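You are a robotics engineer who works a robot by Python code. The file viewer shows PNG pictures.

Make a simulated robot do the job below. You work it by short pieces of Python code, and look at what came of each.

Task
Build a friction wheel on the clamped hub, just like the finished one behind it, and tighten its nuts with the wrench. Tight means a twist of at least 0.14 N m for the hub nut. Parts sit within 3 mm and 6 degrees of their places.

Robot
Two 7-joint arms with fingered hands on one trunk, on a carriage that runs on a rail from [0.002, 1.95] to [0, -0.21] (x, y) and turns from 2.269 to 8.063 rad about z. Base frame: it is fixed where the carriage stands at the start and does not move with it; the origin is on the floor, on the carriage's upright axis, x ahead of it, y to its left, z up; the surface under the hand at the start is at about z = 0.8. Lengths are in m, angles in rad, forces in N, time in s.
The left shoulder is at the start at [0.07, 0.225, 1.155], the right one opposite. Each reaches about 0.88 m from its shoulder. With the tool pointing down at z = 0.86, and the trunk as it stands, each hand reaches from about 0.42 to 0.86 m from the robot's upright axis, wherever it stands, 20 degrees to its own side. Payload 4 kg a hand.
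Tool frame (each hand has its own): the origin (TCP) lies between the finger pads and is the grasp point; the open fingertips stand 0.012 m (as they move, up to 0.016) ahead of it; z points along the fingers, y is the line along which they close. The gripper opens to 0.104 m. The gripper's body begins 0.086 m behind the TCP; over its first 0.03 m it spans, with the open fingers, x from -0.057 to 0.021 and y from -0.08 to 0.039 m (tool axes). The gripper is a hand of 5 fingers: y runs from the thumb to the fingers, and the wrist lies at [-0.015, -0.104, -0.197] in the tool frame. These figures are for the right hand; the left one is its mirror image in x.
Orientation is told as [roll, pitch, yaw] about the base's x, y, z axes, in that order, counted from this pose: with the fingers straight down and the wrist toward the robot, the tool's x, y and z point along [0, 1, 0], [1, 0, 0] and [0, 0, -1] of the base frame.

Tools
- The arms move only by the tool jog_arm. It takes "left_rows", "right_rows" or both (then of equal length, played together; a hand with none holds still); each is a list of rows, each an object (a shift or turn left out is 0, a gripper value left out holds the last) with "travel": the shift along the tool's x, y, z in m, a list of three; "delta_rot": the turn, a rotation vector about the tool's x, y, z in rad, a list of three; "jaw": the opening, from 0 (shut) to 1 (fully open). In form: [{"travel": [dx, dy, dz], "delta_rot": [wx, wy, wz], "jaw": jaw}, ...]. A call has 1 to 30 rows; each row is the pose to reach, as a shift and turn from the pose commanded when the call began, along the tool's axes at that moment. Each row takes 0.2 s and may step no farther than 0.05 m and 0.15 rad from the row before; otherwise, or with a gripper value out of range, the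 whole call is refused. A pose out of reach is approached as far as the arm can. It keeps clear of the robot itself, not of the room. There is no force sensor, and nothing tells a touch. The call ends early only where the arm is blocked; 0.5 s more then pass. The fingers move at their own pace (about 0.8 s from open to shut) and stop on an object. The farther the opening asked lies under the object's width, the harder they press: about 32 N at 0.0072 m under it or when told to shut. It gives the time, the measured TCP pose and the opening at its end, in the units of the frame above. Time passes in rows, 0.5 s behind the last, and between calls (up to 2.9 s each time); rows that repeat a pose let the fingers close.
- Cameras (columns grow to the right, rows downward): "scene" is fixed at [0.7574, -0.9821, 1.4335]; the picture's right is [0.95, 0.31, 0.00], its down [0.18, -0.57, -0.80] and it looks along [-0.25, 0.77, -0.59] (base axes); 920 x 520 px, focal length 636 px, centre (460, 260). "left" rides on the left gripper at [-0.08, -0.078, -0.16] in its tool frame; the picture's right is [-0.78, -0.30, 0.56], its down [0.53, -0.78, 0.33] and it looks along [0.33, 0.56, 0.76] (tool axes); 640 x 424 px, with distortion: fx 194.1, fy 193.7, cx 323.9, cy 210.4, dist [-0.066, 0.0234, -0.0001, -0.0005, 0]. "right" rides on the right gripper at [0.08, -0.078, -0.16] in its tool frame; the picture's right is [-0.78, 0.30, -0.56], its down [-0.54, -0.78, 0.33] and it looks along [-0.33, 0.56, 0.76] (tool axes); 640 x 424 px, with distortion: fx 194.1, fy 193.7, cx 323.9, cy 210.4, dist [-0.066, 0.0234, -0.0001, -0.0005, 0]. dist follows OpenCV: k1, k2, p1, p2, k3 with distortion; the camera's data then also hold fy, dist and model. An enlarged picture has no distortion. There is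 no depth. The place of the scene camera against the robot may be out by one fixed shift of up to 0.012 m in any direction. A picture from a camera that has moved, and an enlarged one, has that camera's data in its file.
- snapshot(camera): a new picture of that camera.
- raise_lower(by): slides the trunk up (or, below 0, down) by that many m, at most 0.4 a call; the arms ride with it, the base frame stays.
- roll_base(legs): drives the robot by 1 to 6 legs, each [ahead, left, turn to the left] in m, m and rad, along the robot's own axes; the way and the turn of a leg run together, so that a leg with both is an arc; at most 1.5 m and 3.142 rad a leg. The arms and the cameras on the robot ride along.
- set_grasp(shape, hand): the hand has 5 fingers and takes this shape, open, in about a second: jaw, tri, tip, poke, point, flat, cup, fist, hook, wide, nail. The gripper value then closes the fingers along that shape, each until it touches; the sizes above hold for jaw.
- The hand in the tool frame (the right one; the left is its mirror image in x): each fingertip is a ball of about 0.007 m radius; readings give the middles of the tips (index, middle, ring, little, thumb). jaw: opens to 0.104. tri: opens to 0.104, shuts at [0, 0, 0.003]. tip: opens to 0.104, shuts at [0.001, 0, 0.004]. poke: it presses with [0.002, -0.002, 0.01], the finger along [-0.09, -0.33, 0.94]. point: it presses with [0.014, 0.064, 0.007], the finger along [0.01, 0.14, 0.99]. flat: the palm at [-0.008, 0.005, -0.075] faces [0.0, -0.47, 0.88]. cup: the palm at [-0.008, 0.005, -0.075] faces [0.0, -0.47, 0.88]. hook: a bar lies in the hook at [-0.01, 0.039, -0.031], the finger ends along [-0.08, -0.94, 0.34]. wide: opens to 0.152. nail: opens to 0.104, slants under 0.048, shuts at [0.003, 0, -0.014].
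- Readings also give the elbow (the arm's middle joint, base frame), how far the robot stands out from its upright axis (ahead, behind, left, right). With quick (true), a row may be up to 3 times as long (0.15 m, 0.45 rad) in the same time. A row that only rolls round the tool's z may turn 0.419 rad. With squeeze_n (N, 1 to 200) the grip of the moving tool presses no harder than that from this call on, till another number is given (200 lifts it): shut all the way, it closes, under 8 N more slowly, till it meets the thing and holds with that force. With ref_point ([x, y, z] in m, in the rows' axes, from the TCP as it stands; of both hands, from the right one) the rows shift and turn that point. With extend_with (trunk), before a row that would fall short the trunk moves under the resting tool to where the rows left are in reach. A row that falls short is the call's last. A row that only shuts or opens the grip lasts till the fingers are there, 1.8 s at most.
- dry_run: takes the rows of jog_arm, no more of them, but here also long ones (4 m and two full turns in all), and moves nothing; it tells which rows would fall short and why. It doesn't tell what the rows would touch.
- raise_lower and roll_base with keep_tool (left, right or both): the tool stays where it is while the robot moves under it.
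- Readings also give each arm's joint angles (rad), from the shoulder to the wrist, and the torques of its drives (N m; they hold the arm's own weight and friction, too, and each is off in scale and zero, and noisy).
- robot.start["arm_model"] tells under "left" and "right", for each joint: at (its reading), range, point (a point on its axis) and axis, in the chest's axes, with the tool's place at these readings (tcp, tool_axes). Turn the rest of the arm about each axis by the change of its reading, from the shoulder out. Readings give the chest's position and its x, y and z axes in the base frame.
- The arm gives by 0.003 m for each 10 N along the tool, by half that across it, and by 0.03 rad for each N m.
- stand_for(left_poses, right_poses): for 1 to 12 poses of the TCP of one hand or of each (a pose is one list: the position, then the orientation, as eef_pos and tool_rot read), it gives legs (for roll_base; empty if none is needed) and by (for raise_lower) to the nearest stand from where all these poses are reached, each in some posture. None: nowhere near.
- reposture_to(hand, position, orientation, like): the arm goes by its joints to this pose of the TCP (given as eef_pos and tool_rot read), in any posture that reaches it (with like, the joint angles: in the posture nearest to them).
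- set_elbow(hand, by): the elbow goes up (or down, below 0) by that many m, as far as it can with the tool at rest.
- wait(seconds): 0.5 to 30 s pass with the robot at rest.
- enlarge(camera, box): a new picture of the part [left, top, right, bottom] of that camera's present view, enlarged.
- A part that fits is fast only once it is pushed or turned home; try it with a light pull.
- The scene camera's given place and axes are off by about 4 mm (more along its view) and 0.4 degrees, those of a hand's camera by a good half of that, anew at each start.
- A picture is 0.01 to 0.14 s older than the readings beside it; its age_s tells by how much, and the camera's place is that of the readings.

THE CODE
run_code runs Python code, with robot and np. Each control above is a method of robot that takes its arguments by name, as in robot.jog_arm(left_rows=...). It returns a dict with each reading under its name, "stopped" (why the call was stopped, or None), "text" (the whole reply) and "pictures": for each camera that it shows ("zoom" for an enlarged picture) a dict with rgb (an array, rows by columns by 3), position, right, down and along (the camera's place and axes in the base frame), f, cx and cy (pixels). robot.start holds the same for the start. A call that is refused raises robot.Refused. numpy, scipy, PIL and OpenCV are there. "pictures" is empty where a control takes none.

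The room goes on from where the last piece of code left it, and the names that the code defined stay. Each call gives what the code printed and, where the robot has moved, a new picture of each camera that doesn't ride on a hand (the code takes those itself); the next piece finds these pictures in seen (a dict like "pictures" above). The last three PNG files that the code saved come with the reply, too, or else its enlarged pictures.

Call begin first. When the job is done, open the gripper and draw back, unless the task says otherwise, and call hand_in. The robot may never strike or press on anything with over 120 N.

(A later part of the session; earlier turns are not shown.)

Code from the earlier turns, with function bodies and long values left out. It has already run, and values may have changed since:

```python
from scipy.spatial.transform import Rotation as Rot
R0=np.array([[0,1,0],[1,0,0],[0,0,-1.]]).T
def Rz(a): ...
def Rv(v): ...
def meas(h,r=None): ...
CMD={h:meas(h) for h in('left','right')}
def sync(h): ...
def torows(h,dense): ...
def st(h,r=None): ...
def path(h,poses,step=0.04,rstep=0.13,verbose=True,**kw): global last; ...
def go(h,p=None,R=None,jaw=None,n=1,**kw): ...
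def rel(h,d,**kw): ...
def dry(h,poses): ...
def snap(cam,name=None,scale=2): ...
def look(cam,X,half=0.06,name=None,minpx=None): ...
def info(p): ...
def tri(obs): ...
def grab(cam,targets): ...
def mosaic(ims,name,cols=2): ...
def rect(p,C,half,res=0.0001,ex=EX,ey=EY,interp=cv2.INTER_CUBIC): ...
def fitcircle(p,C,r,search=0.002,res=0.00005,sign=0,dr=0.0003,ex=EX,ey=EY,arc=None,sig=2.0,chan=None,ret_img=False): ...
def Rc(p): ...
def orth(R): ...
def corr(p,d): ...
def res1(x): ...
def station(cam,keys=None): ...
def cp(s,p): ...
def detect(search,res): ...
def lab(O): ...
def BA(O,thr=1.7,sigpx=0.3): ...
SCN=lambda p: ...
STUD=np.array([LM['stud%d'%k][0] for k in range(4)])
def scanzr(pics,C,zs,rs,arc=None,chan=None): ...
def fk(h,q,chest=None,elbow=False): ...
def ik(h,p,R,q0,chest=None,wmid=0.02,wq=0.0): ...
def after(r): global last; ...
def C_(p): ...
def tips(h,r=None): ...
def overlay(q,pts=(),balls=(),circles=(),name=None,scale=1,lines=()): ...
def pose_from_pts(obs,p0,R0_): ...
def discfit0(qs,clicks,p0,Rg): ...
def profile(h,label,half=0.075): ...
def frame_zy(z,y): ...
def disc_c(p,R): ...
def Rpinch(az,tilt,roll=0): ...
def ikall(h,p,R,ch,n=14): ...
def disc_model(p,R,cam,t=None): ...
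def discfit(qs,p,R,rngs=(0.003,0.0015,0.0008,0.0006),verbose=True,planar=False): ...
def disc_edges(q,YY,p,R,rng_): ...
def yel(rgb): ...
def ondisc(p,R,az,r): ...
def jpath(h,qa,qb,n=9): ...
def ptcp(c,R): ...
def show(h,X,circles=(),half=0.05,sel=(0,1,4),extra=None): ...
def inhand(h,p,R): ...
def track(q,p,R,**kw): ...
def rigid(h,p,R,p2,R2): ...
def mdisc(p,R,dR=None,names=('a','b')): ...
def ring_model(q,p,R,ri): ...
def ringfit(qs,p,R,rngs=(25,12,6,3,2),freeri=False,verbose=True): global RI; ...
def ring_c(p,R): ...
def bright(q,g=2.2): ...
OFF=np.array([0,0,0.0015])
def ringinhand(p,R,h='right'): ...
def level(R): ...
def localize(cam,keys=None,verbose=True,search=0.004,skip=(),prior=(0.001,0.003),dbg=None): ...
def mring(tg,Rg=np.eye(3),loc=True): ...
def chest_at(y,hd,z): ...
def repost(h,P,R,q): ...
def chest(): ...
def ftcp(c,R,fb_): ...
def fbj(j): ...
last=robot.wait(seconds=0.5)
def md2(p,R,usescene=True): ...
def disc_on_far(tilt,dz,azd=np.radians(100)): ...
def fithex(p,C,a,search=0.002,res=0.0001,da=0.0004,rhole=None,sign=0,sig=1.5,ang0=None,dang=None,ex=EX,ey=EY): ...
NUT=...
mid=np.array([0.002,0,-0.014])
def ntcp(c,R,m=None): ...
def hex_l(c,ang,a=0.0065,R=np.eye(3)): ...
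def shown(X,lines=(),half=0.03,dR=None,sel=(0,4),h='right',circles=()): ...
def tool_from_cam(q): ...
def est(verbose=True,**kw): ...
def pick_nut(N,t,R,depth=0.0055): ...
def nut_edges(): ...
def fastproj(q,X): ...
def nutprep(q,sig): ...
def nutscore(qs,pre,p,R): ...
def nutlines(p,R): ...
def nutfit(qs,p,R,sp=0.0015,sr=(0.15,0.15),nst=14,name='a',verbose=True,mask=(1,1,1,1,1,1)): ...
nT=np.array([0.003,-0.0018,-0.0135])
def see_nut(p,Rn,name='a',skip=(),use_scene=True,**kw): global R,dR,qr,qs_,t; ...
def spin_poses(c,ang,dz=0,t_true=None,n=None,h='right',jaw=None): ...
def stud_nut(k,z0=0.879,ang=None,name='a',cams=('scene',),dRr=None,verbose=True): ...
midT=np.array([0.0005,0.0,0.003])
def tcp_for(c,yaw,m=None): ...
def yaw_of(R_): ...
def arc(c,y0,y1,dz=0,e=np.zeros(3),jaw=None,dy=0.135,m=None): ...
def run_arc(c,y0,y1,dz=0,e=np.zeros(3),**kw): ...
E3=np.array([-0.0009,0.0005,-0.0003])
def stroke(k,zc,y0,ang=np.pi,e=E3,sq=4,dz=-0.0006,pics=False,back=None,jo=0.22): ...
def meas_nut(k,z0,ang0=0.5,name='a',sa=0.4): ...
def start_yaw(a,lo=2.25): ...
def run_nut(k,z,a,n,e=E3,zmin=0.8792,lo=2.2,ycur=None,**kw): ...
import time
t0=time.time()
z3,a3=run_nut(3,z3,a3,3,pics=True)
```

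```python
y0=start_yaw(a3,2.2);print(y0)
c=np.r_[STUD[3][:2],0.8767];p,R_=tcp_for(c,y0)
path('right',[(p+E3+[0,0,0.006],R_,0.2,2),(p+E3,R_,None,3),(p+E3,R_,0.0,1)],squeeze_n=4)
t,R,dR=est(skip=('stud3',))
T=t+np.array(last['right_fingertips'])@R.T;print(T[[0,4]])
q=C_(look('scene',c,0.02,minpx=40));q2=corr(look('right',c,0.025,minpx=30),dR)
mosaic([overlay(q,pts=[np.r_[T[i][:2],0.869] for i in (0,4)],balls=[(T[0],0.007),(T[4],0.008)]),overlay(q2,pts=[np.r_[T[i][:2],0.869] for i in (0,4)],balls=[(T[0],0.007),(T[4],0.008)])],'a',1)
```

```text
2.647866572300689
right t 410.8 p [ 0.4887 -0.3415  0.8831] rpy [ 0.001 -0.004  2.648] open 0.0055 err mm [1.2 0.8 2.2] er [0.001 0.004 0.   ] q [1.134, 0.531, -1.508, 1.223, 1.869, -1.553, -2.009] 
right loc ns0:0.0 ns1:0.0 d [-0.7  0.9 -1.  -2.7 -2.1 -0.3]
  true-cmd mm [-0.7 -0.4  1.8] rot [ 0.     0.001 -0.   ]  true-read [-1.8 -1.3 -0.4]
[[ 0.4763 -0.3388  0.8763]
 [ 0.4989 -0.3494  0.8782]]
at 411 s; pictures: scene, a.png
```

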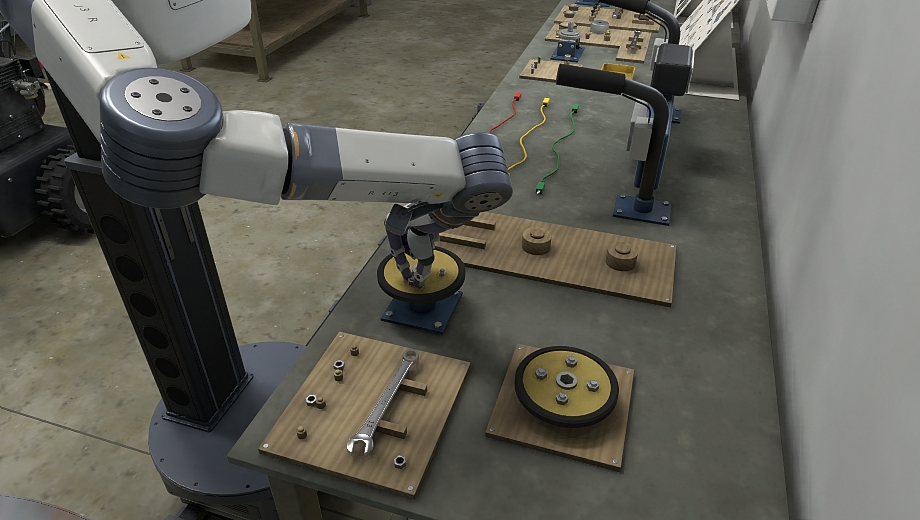

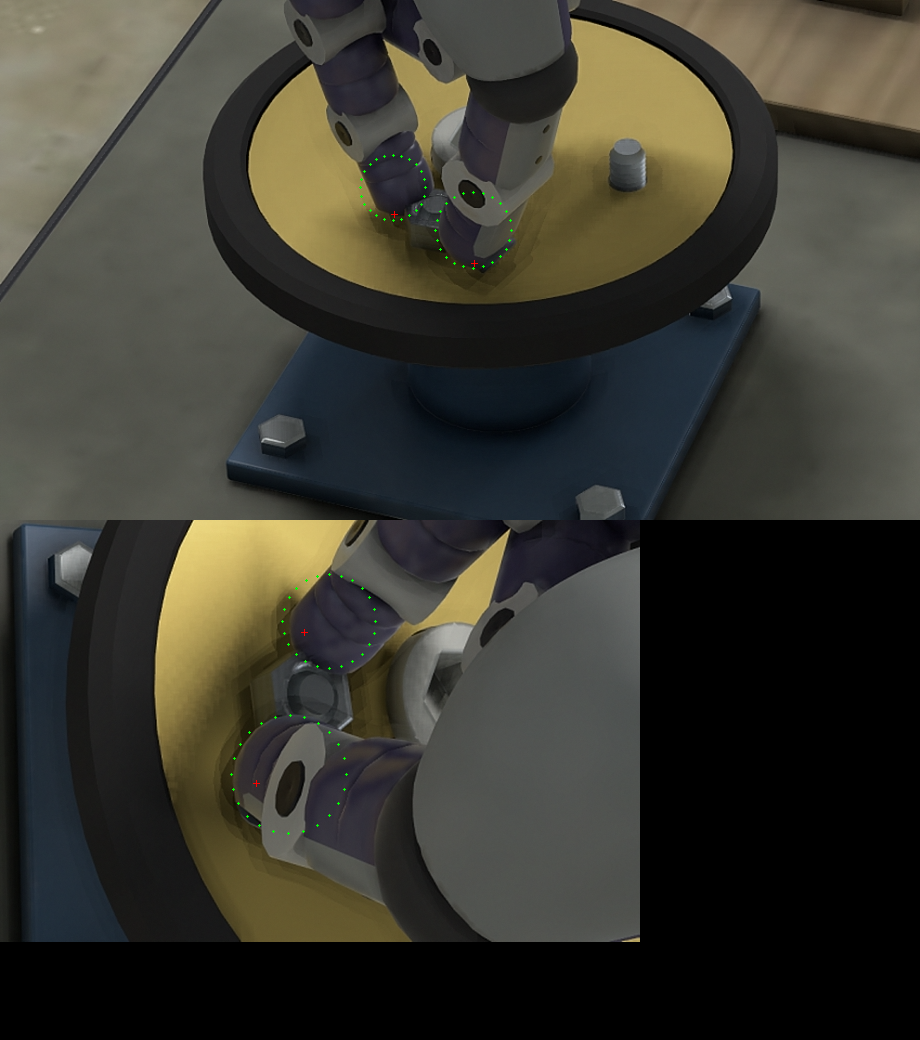

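```python
run_arc(c,y0,y0-np.pi,0,E3)
print(last['right_fingertips']);st('right')
tc,Rc_=CMD['right']
path('right',[(tc,Rc_,0.2,1),(tc+[0,0,0.014],Rc_,None,2)],verbose=False)
run_arc(c+[0,0,0.014],y0-np.pi,2.64,0,E3)
z3,a3=meas_nut(3,z3-0.0005,a3)
```

```text
[[0.0008, 0.0098, 0.0052], [-0.0076, -0.0035, -0.0554], [-0.0247, -0.0053, -0.0621], [-0.0367, -0.0058, -0.0676], [0.001, -0.0128, 0.0041]]
right t 416.5 p [ 0.4893 -0.3442  0.8826] rpy [ 0.005 -0.002 -0.492] open 0.0064 err mm [ 2.2 -1.   1.7] er [ 0.003 -0.004  0.002] q [0.642, 0.621, -1.173, 1.965, 0.178, -1.677, 1.606] 
nut [ 0.4882 -0.3433  0.8763] n [0. 0. 1.] tilt 0.0 ang 36.4 score 0.24
at 424 s; pictures: scene, a.png
```

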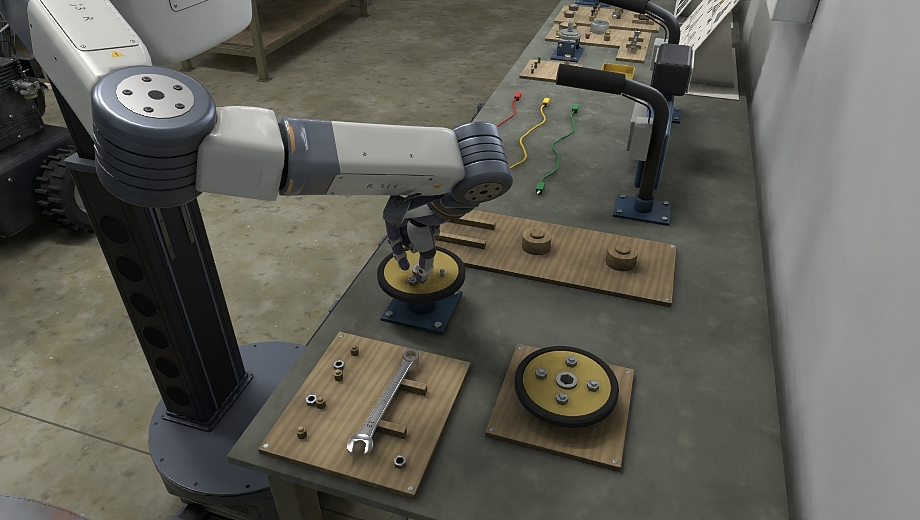

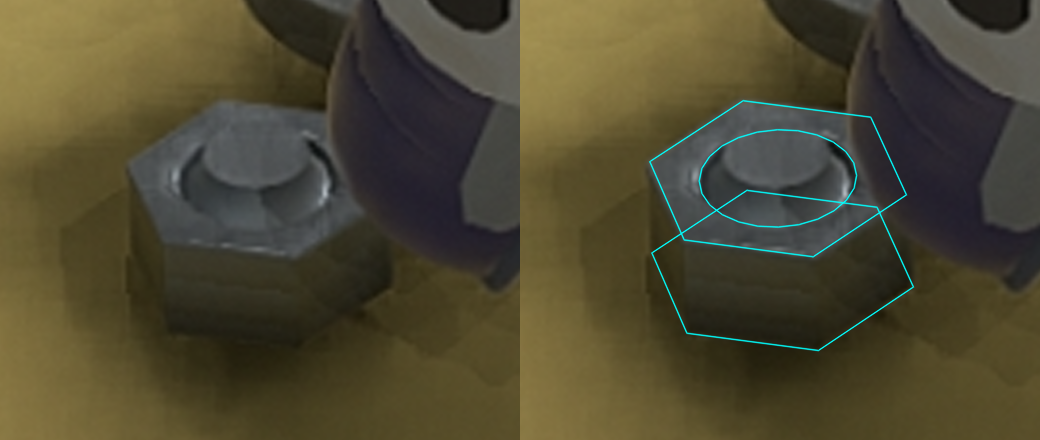

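```python
z3,a3=run_nut(3,z3,a3,2,zmin=0.8765,jo=0.2,pics=True)
```

```text
open 0.0043 -> 0.0091 [[0.0007, 0.0109, 0.0038], [0.0007, -0.0111, 0.0035]]
nut [ 0.4882 -0.3433  0.8757] n [0. 0. 1.] tilt 0.0 ang 42.1 score 0.22
  stroke 0 dz -0.58 slip deg 5.7
open 0.0088 -> 0.0083 [[0.0023, 0.0047, 0.0021], [-0.0002, -0.0067, 0.0007]]
nut [ 0.4882 -0.3433  0.8753] n [0. 0. 1.] tilt 0.0 ang 37.2 score 0.24
  stroke 1 dz -0.42 slip deg -4.9
at 455 s; pictures: scene, b.png, a.png
```

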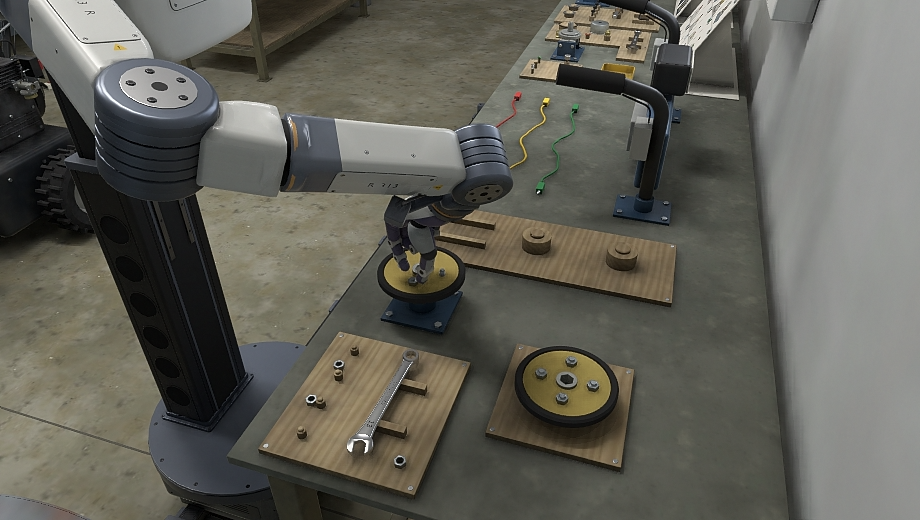

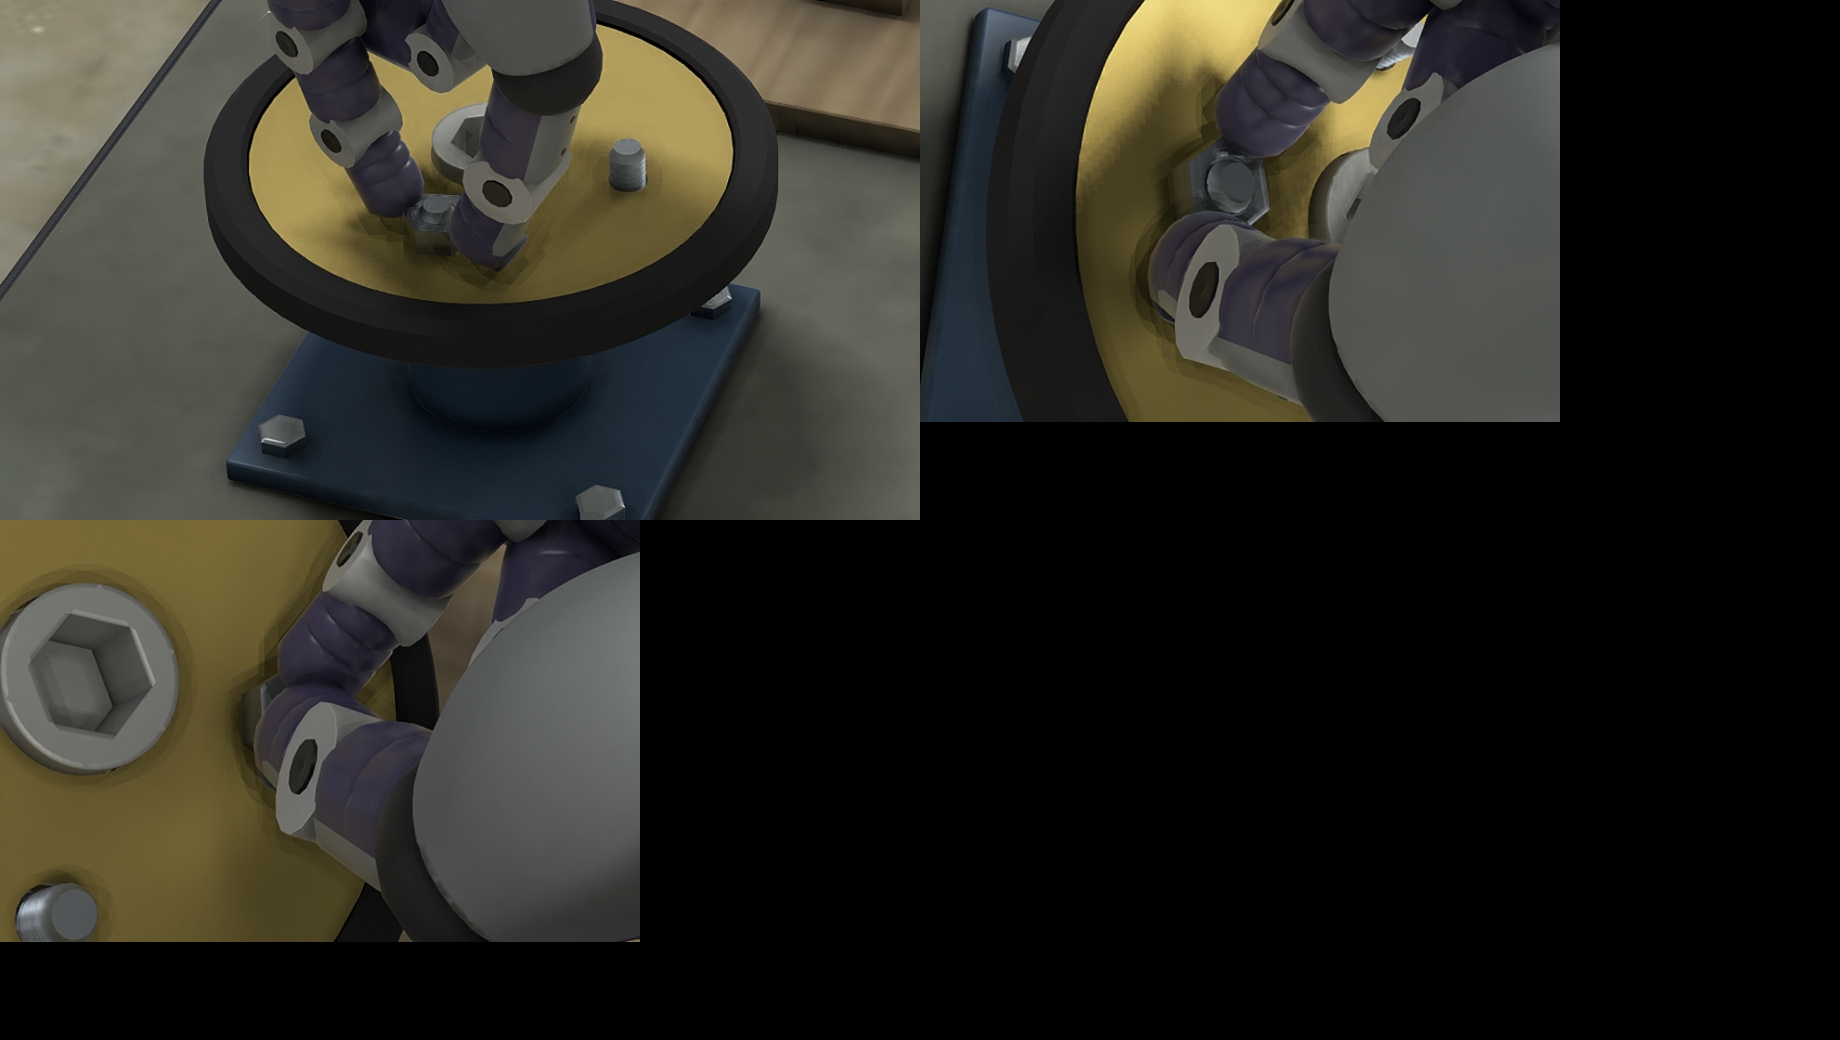

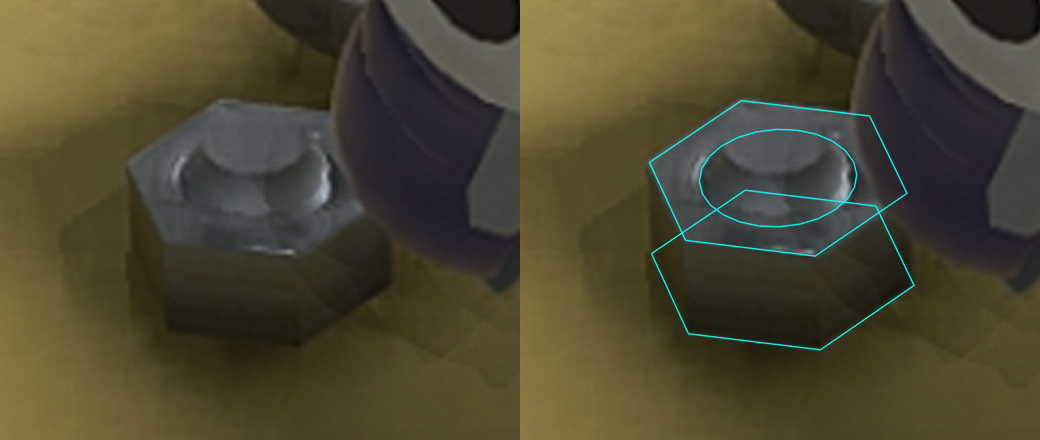

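```python
def probe(k,z,a,ang=0.52,e=E3,sq=4,lo=2.4):
    y0=start_yaw(a,lo) if start_yaw(a,lo)<3.1 else start_yaw(a,lo)-np.pi/3
    yc=yaw_of(CMD['right'][1])%(2*np.pi);zc=CMD['right'][0][2]-OFF[2]-midT[2]-e[2]
    if abs(yc-y0)>0.01: path('right',arc(np.r_[STUD[k][:2],zc],yc,y0,0,e),rstep=0.145,verbose=False)
    stroke(k,0.8765,y0,ang,e=e,sq=sq,dz=0,back=2.64,jo=0.2)
    z2,a2=meas_nut(k,z,a-ang/2,sa=0.3)
    print('turned deg %.1f of %.1f'%(np.degrees((a-a2+0.1)%(np.pi/3)-0.1),np.degrees(ang)))
    return z2,a2
z3,a3=probe(3,z3,a3)
```

```text
open 0.0080 -> 0.0072 [[0.0019, 0.0068, 0.0019], [-0.0008, -0.0059, 0.0024]]
nut [ 0.4882 -0.3433  0.8753] n [0. 0. 1.] tilt 0.0 ang 38.3 score 0.22
turned deg -1.1 of 29.8
at 463 s; pictures: scene, a.png
```

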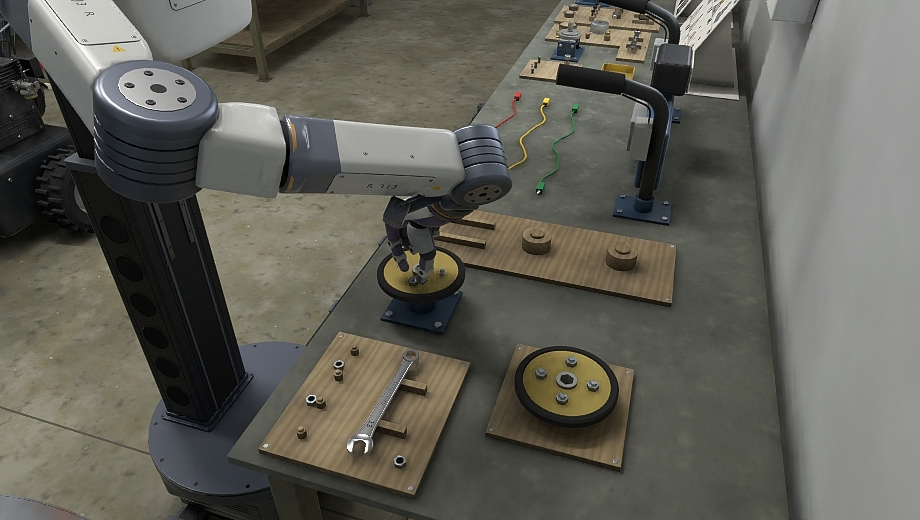

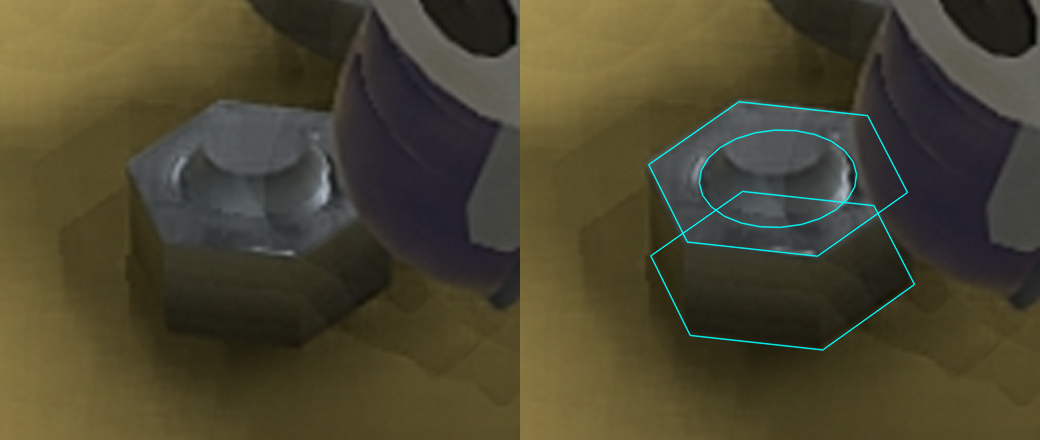

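```python
NS={3:(z3,a3)}
c=np.r_[STUD[3][:2],0.94];p,R_=tcp_for(c,2.64);go('right',p,R_,n=3)
path('right',arc(c,2.64,0.253),rstep=0.145)
after(robot.set_grasp(shape='nail',hand='right'))
go('right',jaw=0.22)
print(NUT,mid)
N=np.array(NUT[1][0]) if isinstance(NUT[1],(tuple,list)) else NUT[1]
print(N)
```

```text
right t 463.8 p [ 0.4905 -0.3438  0.9433] rpy [-0.004 -0.002  2.633] open 0.0195 err mm [ 2.1 -1.  -1.2] er [ 0.004 -0.    -0.007] q [1.243, 0.59, -1.518, 1.339, 1.95, -1.59, -1.918] 
right t 467.8 p [ 0.4906 -0.344   0.9446] rpy [ 0.004 -0.003  0.249] open 0.0195 err mm [ 2.3 -0.2  0.1] er [ 0.005 -0.002 -0.004] q [0.99, 0.925, -1.417, 2.121, 0.541, -1.133, 1.103] 
right t 471.0 p [ 0.4907 -0.3441  0.9445] rpy [0.001 0.    0.252] open 0.023 err mm [0. 0. 0.] er [0. 0. 0.] q [0.991, 0.925, -1.419, 2.119, 0.543, -1.133, 1.098] 
[(array([ 0.4714, -0.4475,  0.8145]), np.float64(0.143116998663535)), (array([ 0.4293, -0.4691,  0.8145]), np.float64(0.2530727415391778)), (array([ 0.4235, -0.534 ,  0.8145]), np.float64(0.7330382858376184)), (array([ 0.5626, -0.5844,  0.8145]), np.float64(0.5358160803622591))] [ 0.002  0.    -0.014]
[ 0.4293 -0.4691  0.8145]
at 471 s; pictures: scene
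```

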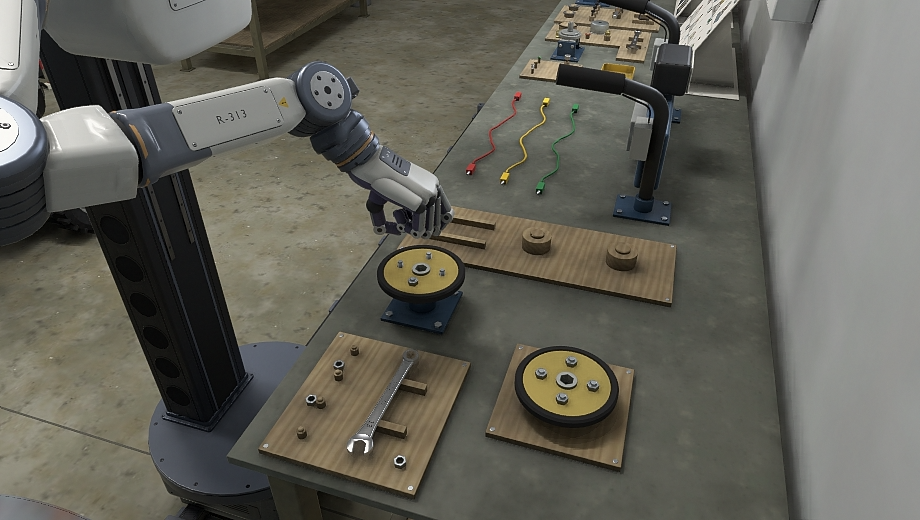

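```python
def hover_nut(N,yaw,zh=0.834):
    Rg=Rz(yaw)@R0;g=ntcp(np.r_[N[:2],zh],Rg)
    tc,_=CMD['right']
    path('right',[(np.r_[g[:2],max(tc[2],0.92)],Rg,None,4),(g+[0,0,0.02],Rg,None,3),(g,Rg,None,3)])
    t,R,dR=est(skip=tuple('stud%d'%k for k in NS))
    T=t+np.array(last['right_fingertips'])@R.T
    q=corr(look('right',N+[0,0,0.008],0.035),dR);q2=C_(look('scene',N+[0,0,0.01],0.04))
    pn,Rn=nutfit([corr(look('right',N,0.02,minpx=30),dR)],N,Rz(yaw),sp=0.001,sr=(0.01,0.15),mask=(1,1,0,0,0,1),name=None,nst=6)
    mosaic([overlay(q_,balls=[(T[0],0.007),(T[4],0.008)],lines=nutlines(pn,Rn)) for q_ in (q,q2)],'a',1)
    print('tips mid - nut',np.round((T[[0,4]].mean(0)-pn)*1000,1))
    return t,R,dR,pn
t,R,dR,pn=hover_nut(N,0.253)
```

```text
right t 473.4 p [ 0.4286 -0.4709  0.8226] rpy [0.003 0.    0.252] open 0.0231 err mm [-1.2  0.1  1.1] er [ 0.003  0.001 -0.001] q [0.714, 1.206, -1.527, 1.995, 0.208, -0.651, 1.211] 
right loc stud0:0.6 stud1:0.5 stud2:0.2 ns0:0.2 ns1:0.2 ns3:1.9 fs0:0.9 fs3:0.5 d [-0.9  0.4 -0.4  2.5 -1.4  0. ]
  true-cmd mm [-2.   0.1  0.5] rot [ 0.003 -0.001 -0.001]  true-read [-0.8 -0.  -0.6]
nut [ 0.429  -0.4691  0.8145] n [0. 0. 1.] tilt 0.0 ang 14.1 score 0.33
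tips mid - nut [-2.2  0.8 20.2]
at 473 s; pictures: scene, a.png
```

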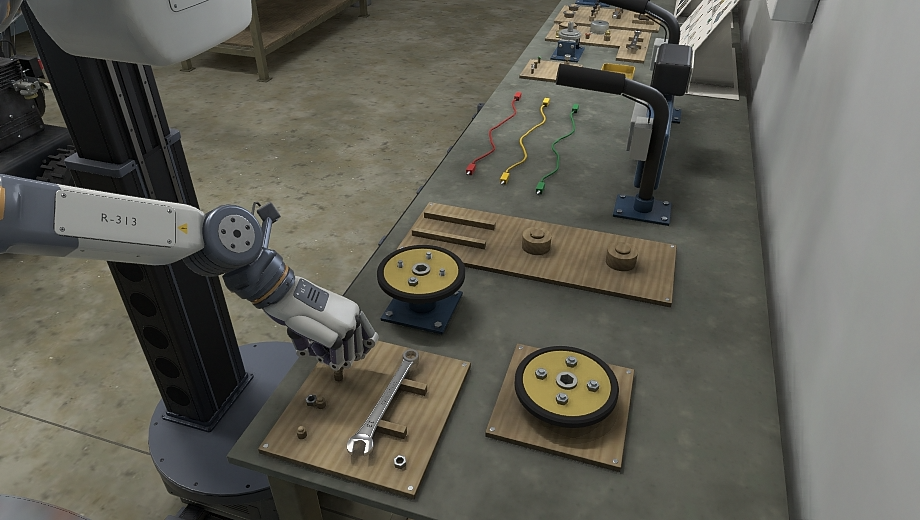

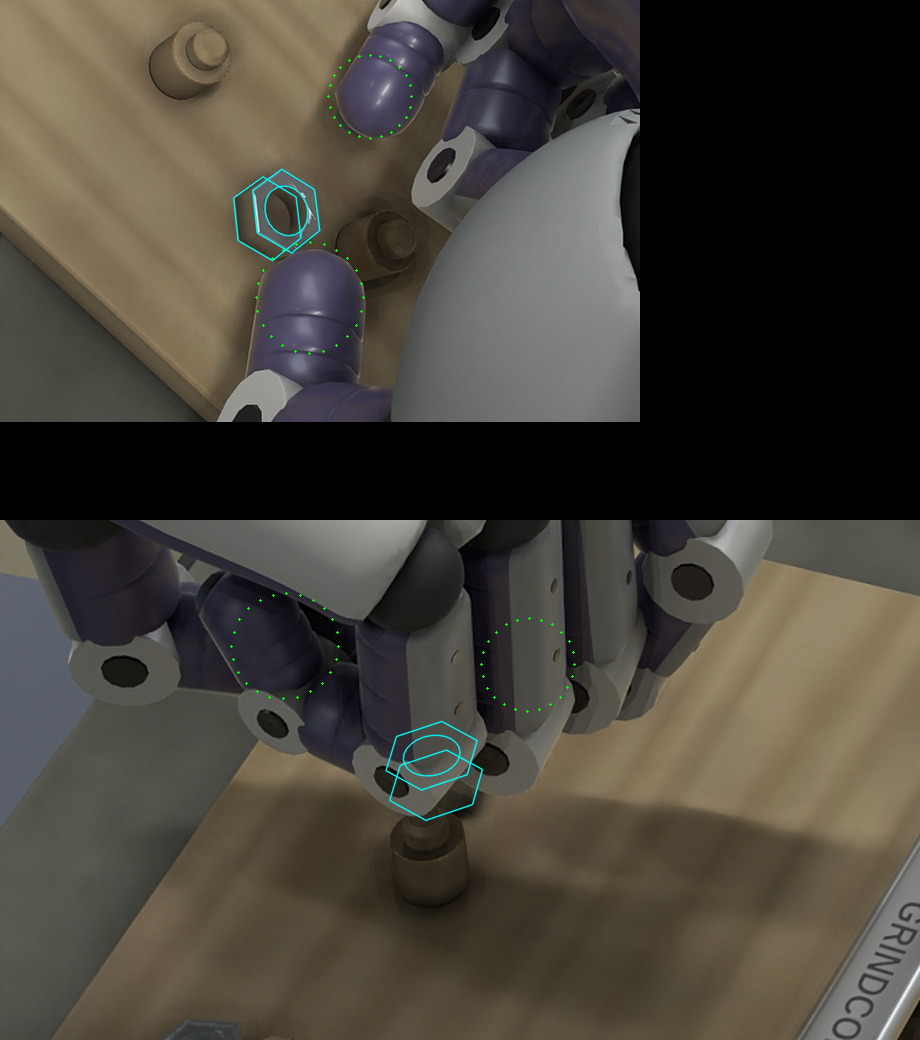

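```python
pick_nut(pn,t,R)
```

```text
right t 475.7 p [ 0.4317 -0.471   0.8019] rpy [ 0.003 -0.002  0.252] open 0.0123 err mm [-0.3  0.8  1.6] er [ 0.003 -0.001 -0.001] q [0.679, 1.168, -1.518, 1.932, 0.164, -0.623, 1.236] 
[[0.004, 0.0098, -0.0134], [-0.0093, -0.0036, -0.0482], [-0.0251, -0.0069, -0.0552], [-0.0366, -0.0081, -0.0613], [0.0033, -0.0167, -0.0153]]
right t 476.8 p [ 0.4309 -0.4712  0.8244] rpy [ 0.001 -0.002  0.252] open 0.0061 err mm [-1.1  0.6  0.1] er [ 0.001 -0.002 -0.001] q [0.712, 1.208, -1.513, 1.997, 0.225, -0.654, 1.194] 
[[0.0042, 0.0089, -0.013], [-0.0079, -0.0045, -0.0538], [-0.0249, -0.0086, -0.0622], [-0.0358, -0.0077, -0.0666], [0.0029, -0.0141, -0.0151]]
at 477 s; pictures: scene, a.png, b.png
```

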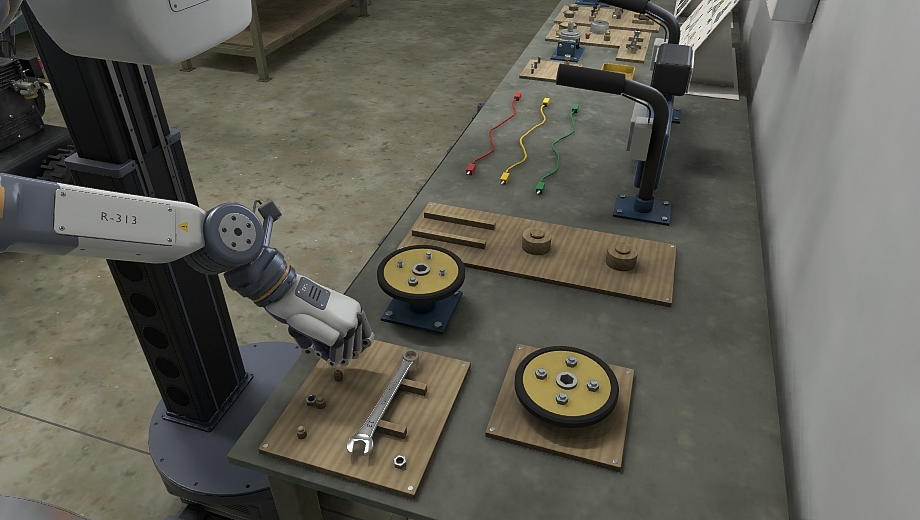

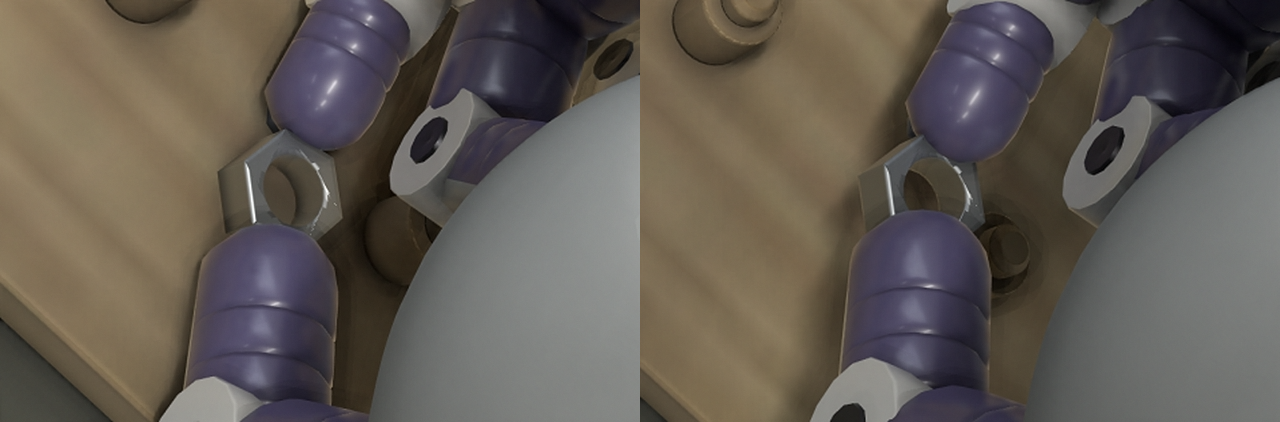

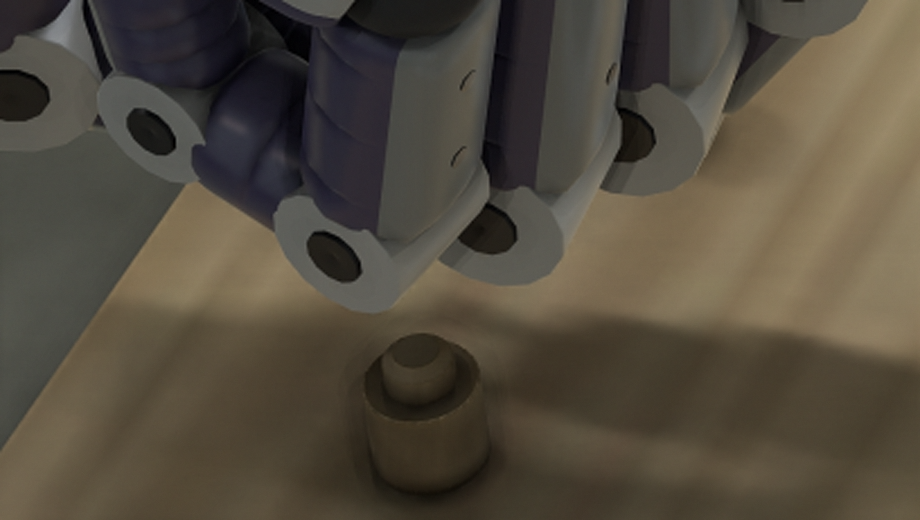

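```python
def carry(k,yaw,ang,zt=0.900):
    tc,Rc_=CMD['right']
    path('right',[(np.r_[tc[:2],0.91],Rc_,None,6)],verbose=False)
    Rg=Rz(yaw)@R0;g=np.r_[STUD[k][:2],zt]+OFF-Rg@nT+[-0.0015,0.0003,-0.0007]
    path('right',[(np.r_[g[:2],0.91],Rg,None,7),(g,Rg,None,3)])
    return see_nut(np.r_[STUD[k][:2],zt],Rz(ang),sp=0.0015,sr=(0.12,0.12),skip=tuple('stud%d'%k for k in NS))
pN,RN_=carry(1,0.45,0.45)
```

```text
right t 480.9 p [ 0.4895 -0.2792  0.8864] rpy [ 0.001 -0.003  0.451] open 0.0062 err mm [-0.3  1.6 -0.9] er [ 0.002 -0.002  0.001] q [0.955, 0.754, -1.517, 1.965, 0.468, -0.995, 1.007] 
right loc stud0:0.2 ns0:0.2 ds0:0.1 d [-0.1  0.7 -0.4  0.9  2.3 -0.4]
  true-cmd mm [-0.4  0.4  0.1] rot [ 0.002 -0.004 -0.002]  true-read [-0.1 -1.2  1. ]
nut [ 0.4848 -0.2789  0.8977] n [-0.053  0.047  0.997] tilt 4.1 ang 25.4 score 0.56
in tool [ 0.0034 -0.0034 -0.0119] tips [[0.0042, 0.0089, -0.013], [0.0026, -0.0144, -0.0147]]
at 481 s; pictures: scene, a.png
```

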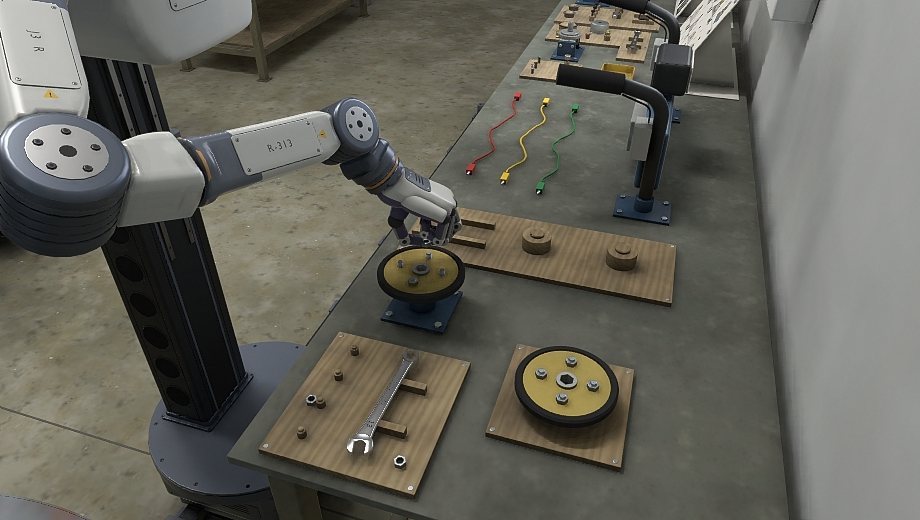

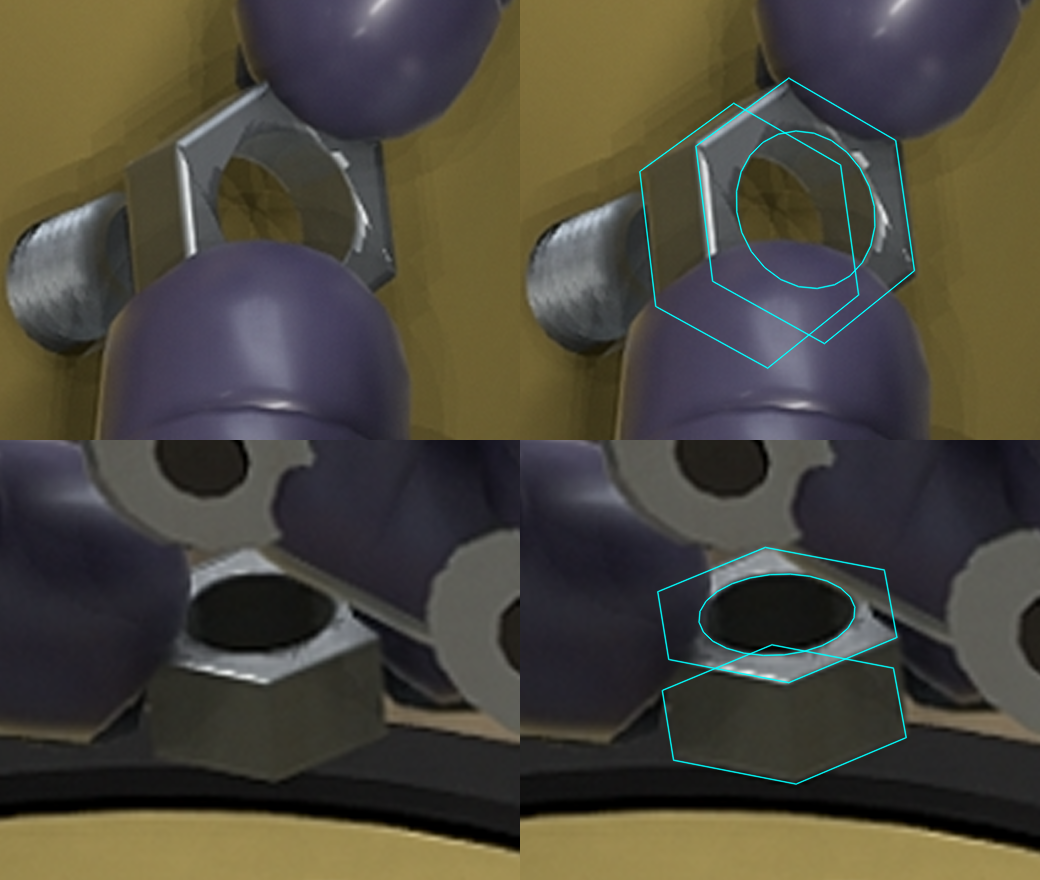

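```python
def nut_to(k,z,gain=0.8,up=0.003,n=3,**kw):
    global pN,RN_
    tc,Rc_=CMD['right'];e=tc-t
    D=level(RN_)@RN_.T;D=Rv(Rot.from_matrix(D).as_rotvec()*gain)
    tgt=np.r_[STUD[k][:2],z];g=tgt+D@(t-pN)+e;Rg=D@Rc_
    path('right',[(np.r_[g[:2],max(g[2]+up,min(tc[2],g[2]+0.004))],Rg,None,3),(g,Rg,None,n)])
    pN,RN_=see_nut(tgt,D@RN_,sp=0.001,sr=(0.05,0.06),skip=tuple('stud%d'%k for k in list(NS)+[k]),**kw)
    print('off mm',np.round((pN-tgt)*1000,1))
nut_to(1,0.8868)
```

```text
right t 482.5 p [ 0.491  -0.281   0.8761] rpy [0.048 0.024 0.45 ] open 0.0062 err mm [-1.9 -0.3 -0. ] er [-0.005  0.    -0.   ] q [0.949, 0.752, -1.515, 1.913, 0.532, -0.932, 0.976] 
right loc ns0:0.1 ns1:0.2 ds0:0.0 d [ 0.1 -0.4  0.6 -1.1 -1.4 -1.2]
  true-cmd mm [-0.3  0.9 -0. ] rot [-0.006  0.001 -0.001]  true-read [1.6 1.1 0. ]
nut [ 0.4884 -0.2788  0.8867] n [-0.003 -0.007  1.   ] tilt 0.4 ang 24.9 score 0.43
in tool [ 0.0034 -0.0036 -0.0119] tips [[0.0042, 0.0089, -0.013], [0.0026, -0.0144, -0.0147]]
off mm [ 0.   0.4 -0.1]
at 482 s; pictures: scene, a.png
```

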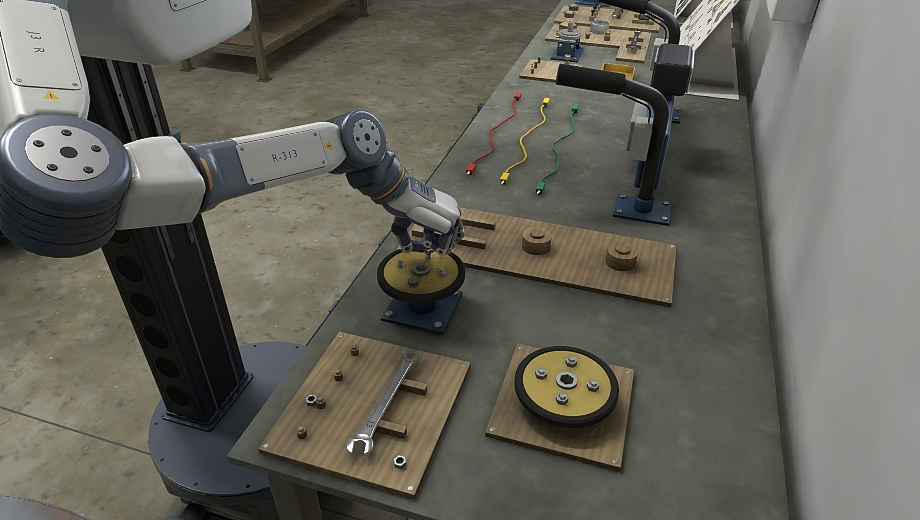

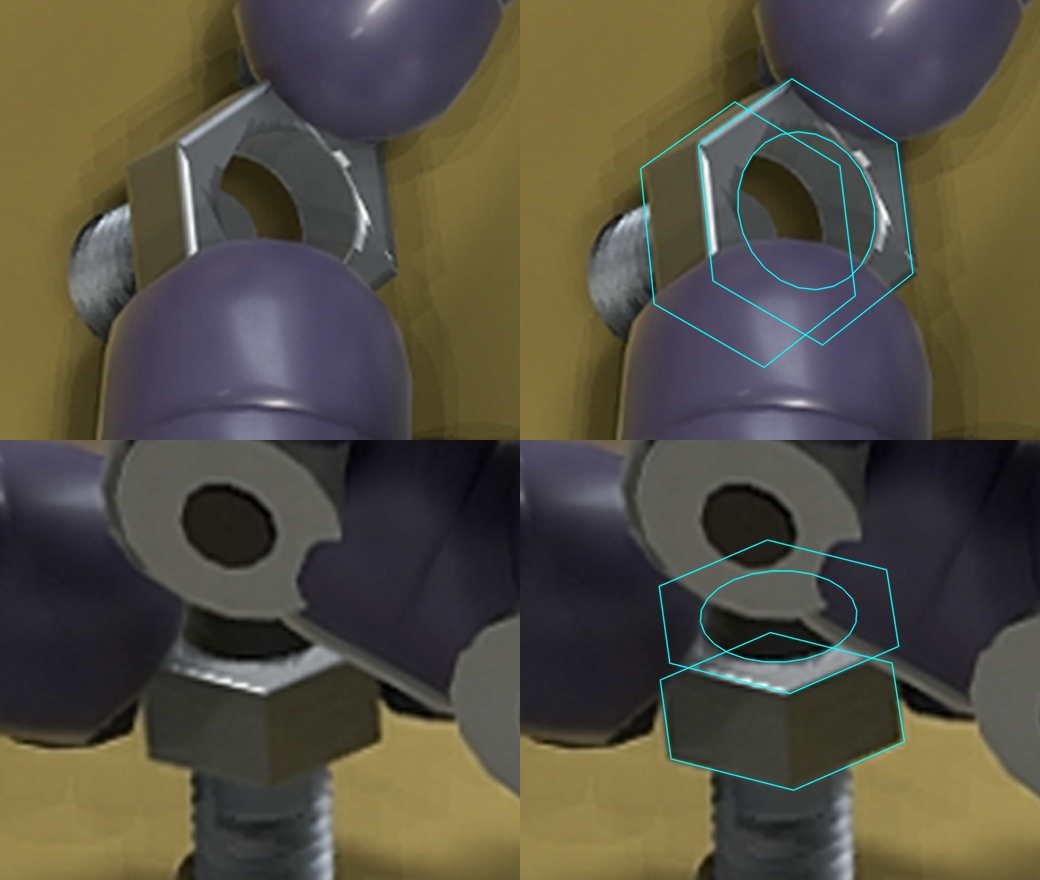

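```python
nut_to(1,0.8815,gain=0,n=5)
```

```text
right t 484.2 p [ 0.4912 -0.2797  0.8723] rpy [0.05  0.022 0.451] open 0.0078 err mm [-1.6  1.5  1.4] er [-0.003 -0.001  0.   ] q [0.941, 0.75, -1.515, 1.904, 0.525, -0.923, 0.976] 
right loc ns0:0.1 ns1:0.2 ds0:0.1 d [-0.1 -0.4  1.3 -3.   0.5 -0.5]
  true-cmd mm [0.1 1.1 1.5] rot [-0.005 -0.001 -0.002]  true-read [ 1.7 -0.4  0.1]
nut [ 0.4885 -0.2789  0.8813] n [ 0.009 -0.015  1.   ] tilt 1.0 ang 22.5 score 0.47
in tool [ 0.0035 -0.0037 -0.0101] tips [[0.0042, 0.0089, -0.013], [0.0025, -0.0148, -0.0146]]
off mm [ 0.1  0.3 -0.2]
at 484 s; pictures: scene, a.png
```

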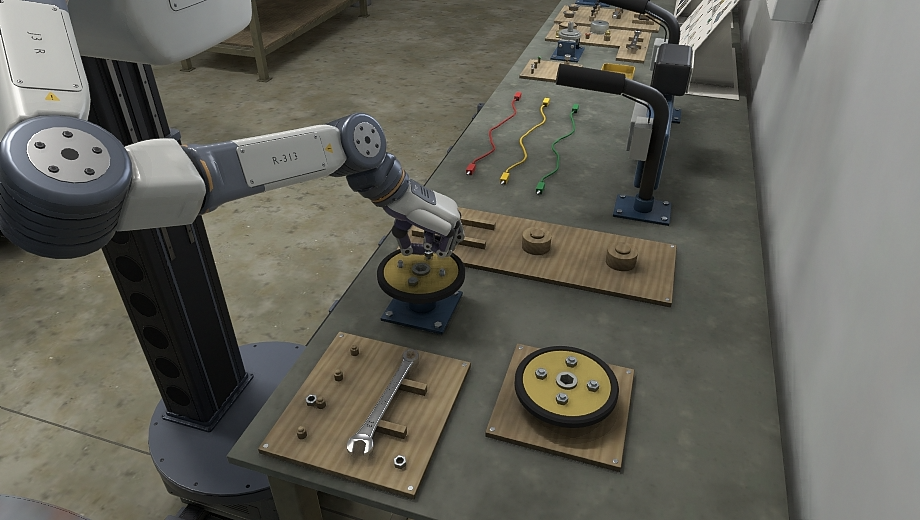

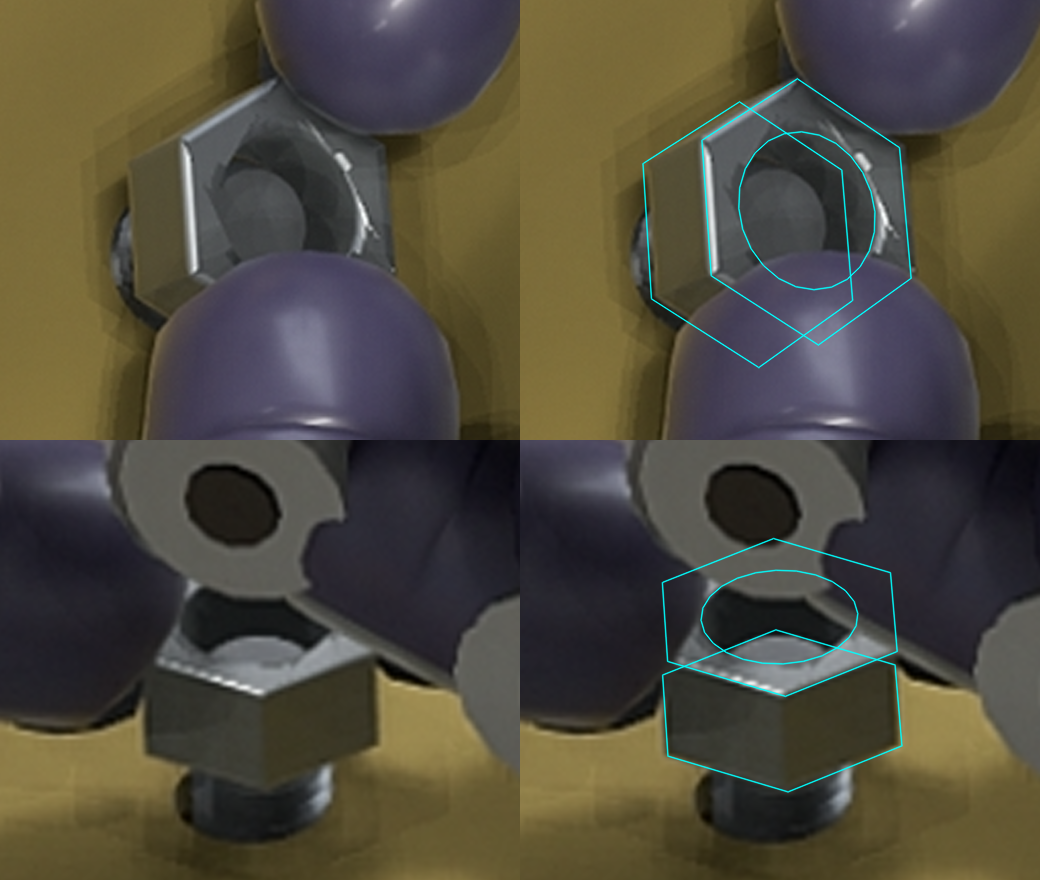

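```python
def start_and_release(k,ang=0.85,a0=None):
    path('right',spin_poses(STUD[k],-ang,-0.0008))
    go('right',jaw=0.24,n=1,verbose=False)
    rel('right',[0,0,0.05],n=5,verbose=False)
    y=yaw_of(CMD['right'][1])
    after(robot.set_grasp(shape='tip',hand='right'))
    c=np.r_[STUD[k][:2],0.925];p,R_=tcp_for(c,y);go('right',p,R_,jaw=0.2,n=2,verbose=False)
    ym=(y+2.64)/2
    path('right',arc(c,y,ym,-0.014),rstep=0.145);path('right',arc(c-[0,0,0.014],ym,2.64,-0.014),rstep=0.145)
    t,R,dR=est(skip=tuple('stud%d'%j for j in list(NS)+[k]))
    a=(np.arctan2(RN_[1,0],RN_[0,0])-ang)
    return meas_nut(k,0.8812,a)
z1,a1=start_and_release(1)
```

```text
right t 486.0 p [ 0.4894 -0.2819  0.8728] rpy [ 0.054  0.015 -0.397] open 0.0073 err mm [-1.2  2.4  2.7] er [-0.001 -0.007  0.002] q [0.764, 0.539, -1.353, 1.906, 0.227, -1.6, 1.695] 
right t 493.8 p [ 0.4879 -0.2798  0.9151] rpy [ 0.003 -0.003  1.117] open 0.0232 err mm [-0.9 -0.4 -0.4] er [ 0.004  0.001 -0.003] q [1.168, 0.812, -1.632, 1.848, 1.222, -0.667, -0.031] 
right t 496.5 p [ 0.4881 -0.2801  0.9003] rpy [-0.007 -0.005  2.636] open 0.0232 err mm [-0.5 -1.3 -1.2] er [ 0.009  0.001 -0.004] q [1.206, 0.429, -1.581, 1.232, 1.943, -1.487, -1.904] 
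right loc stud0:0.2 ns0:0.2 ns1:0.2 d [ 0.9 -1.9 -0.3 -8.   5.3 13. ]
  true-cmd mm [-0.9 -1.1 -1.2] rot [ 0.008  0.002 -0.022]  true-read [-0.4  0.2  0. ]
nut [ 0.4884 -0.2792  0.8812] n [0. 0. 1.] tilt 0.0 ang 34.4 score 0.42
at 496 s; pictures: scene, a.png
```

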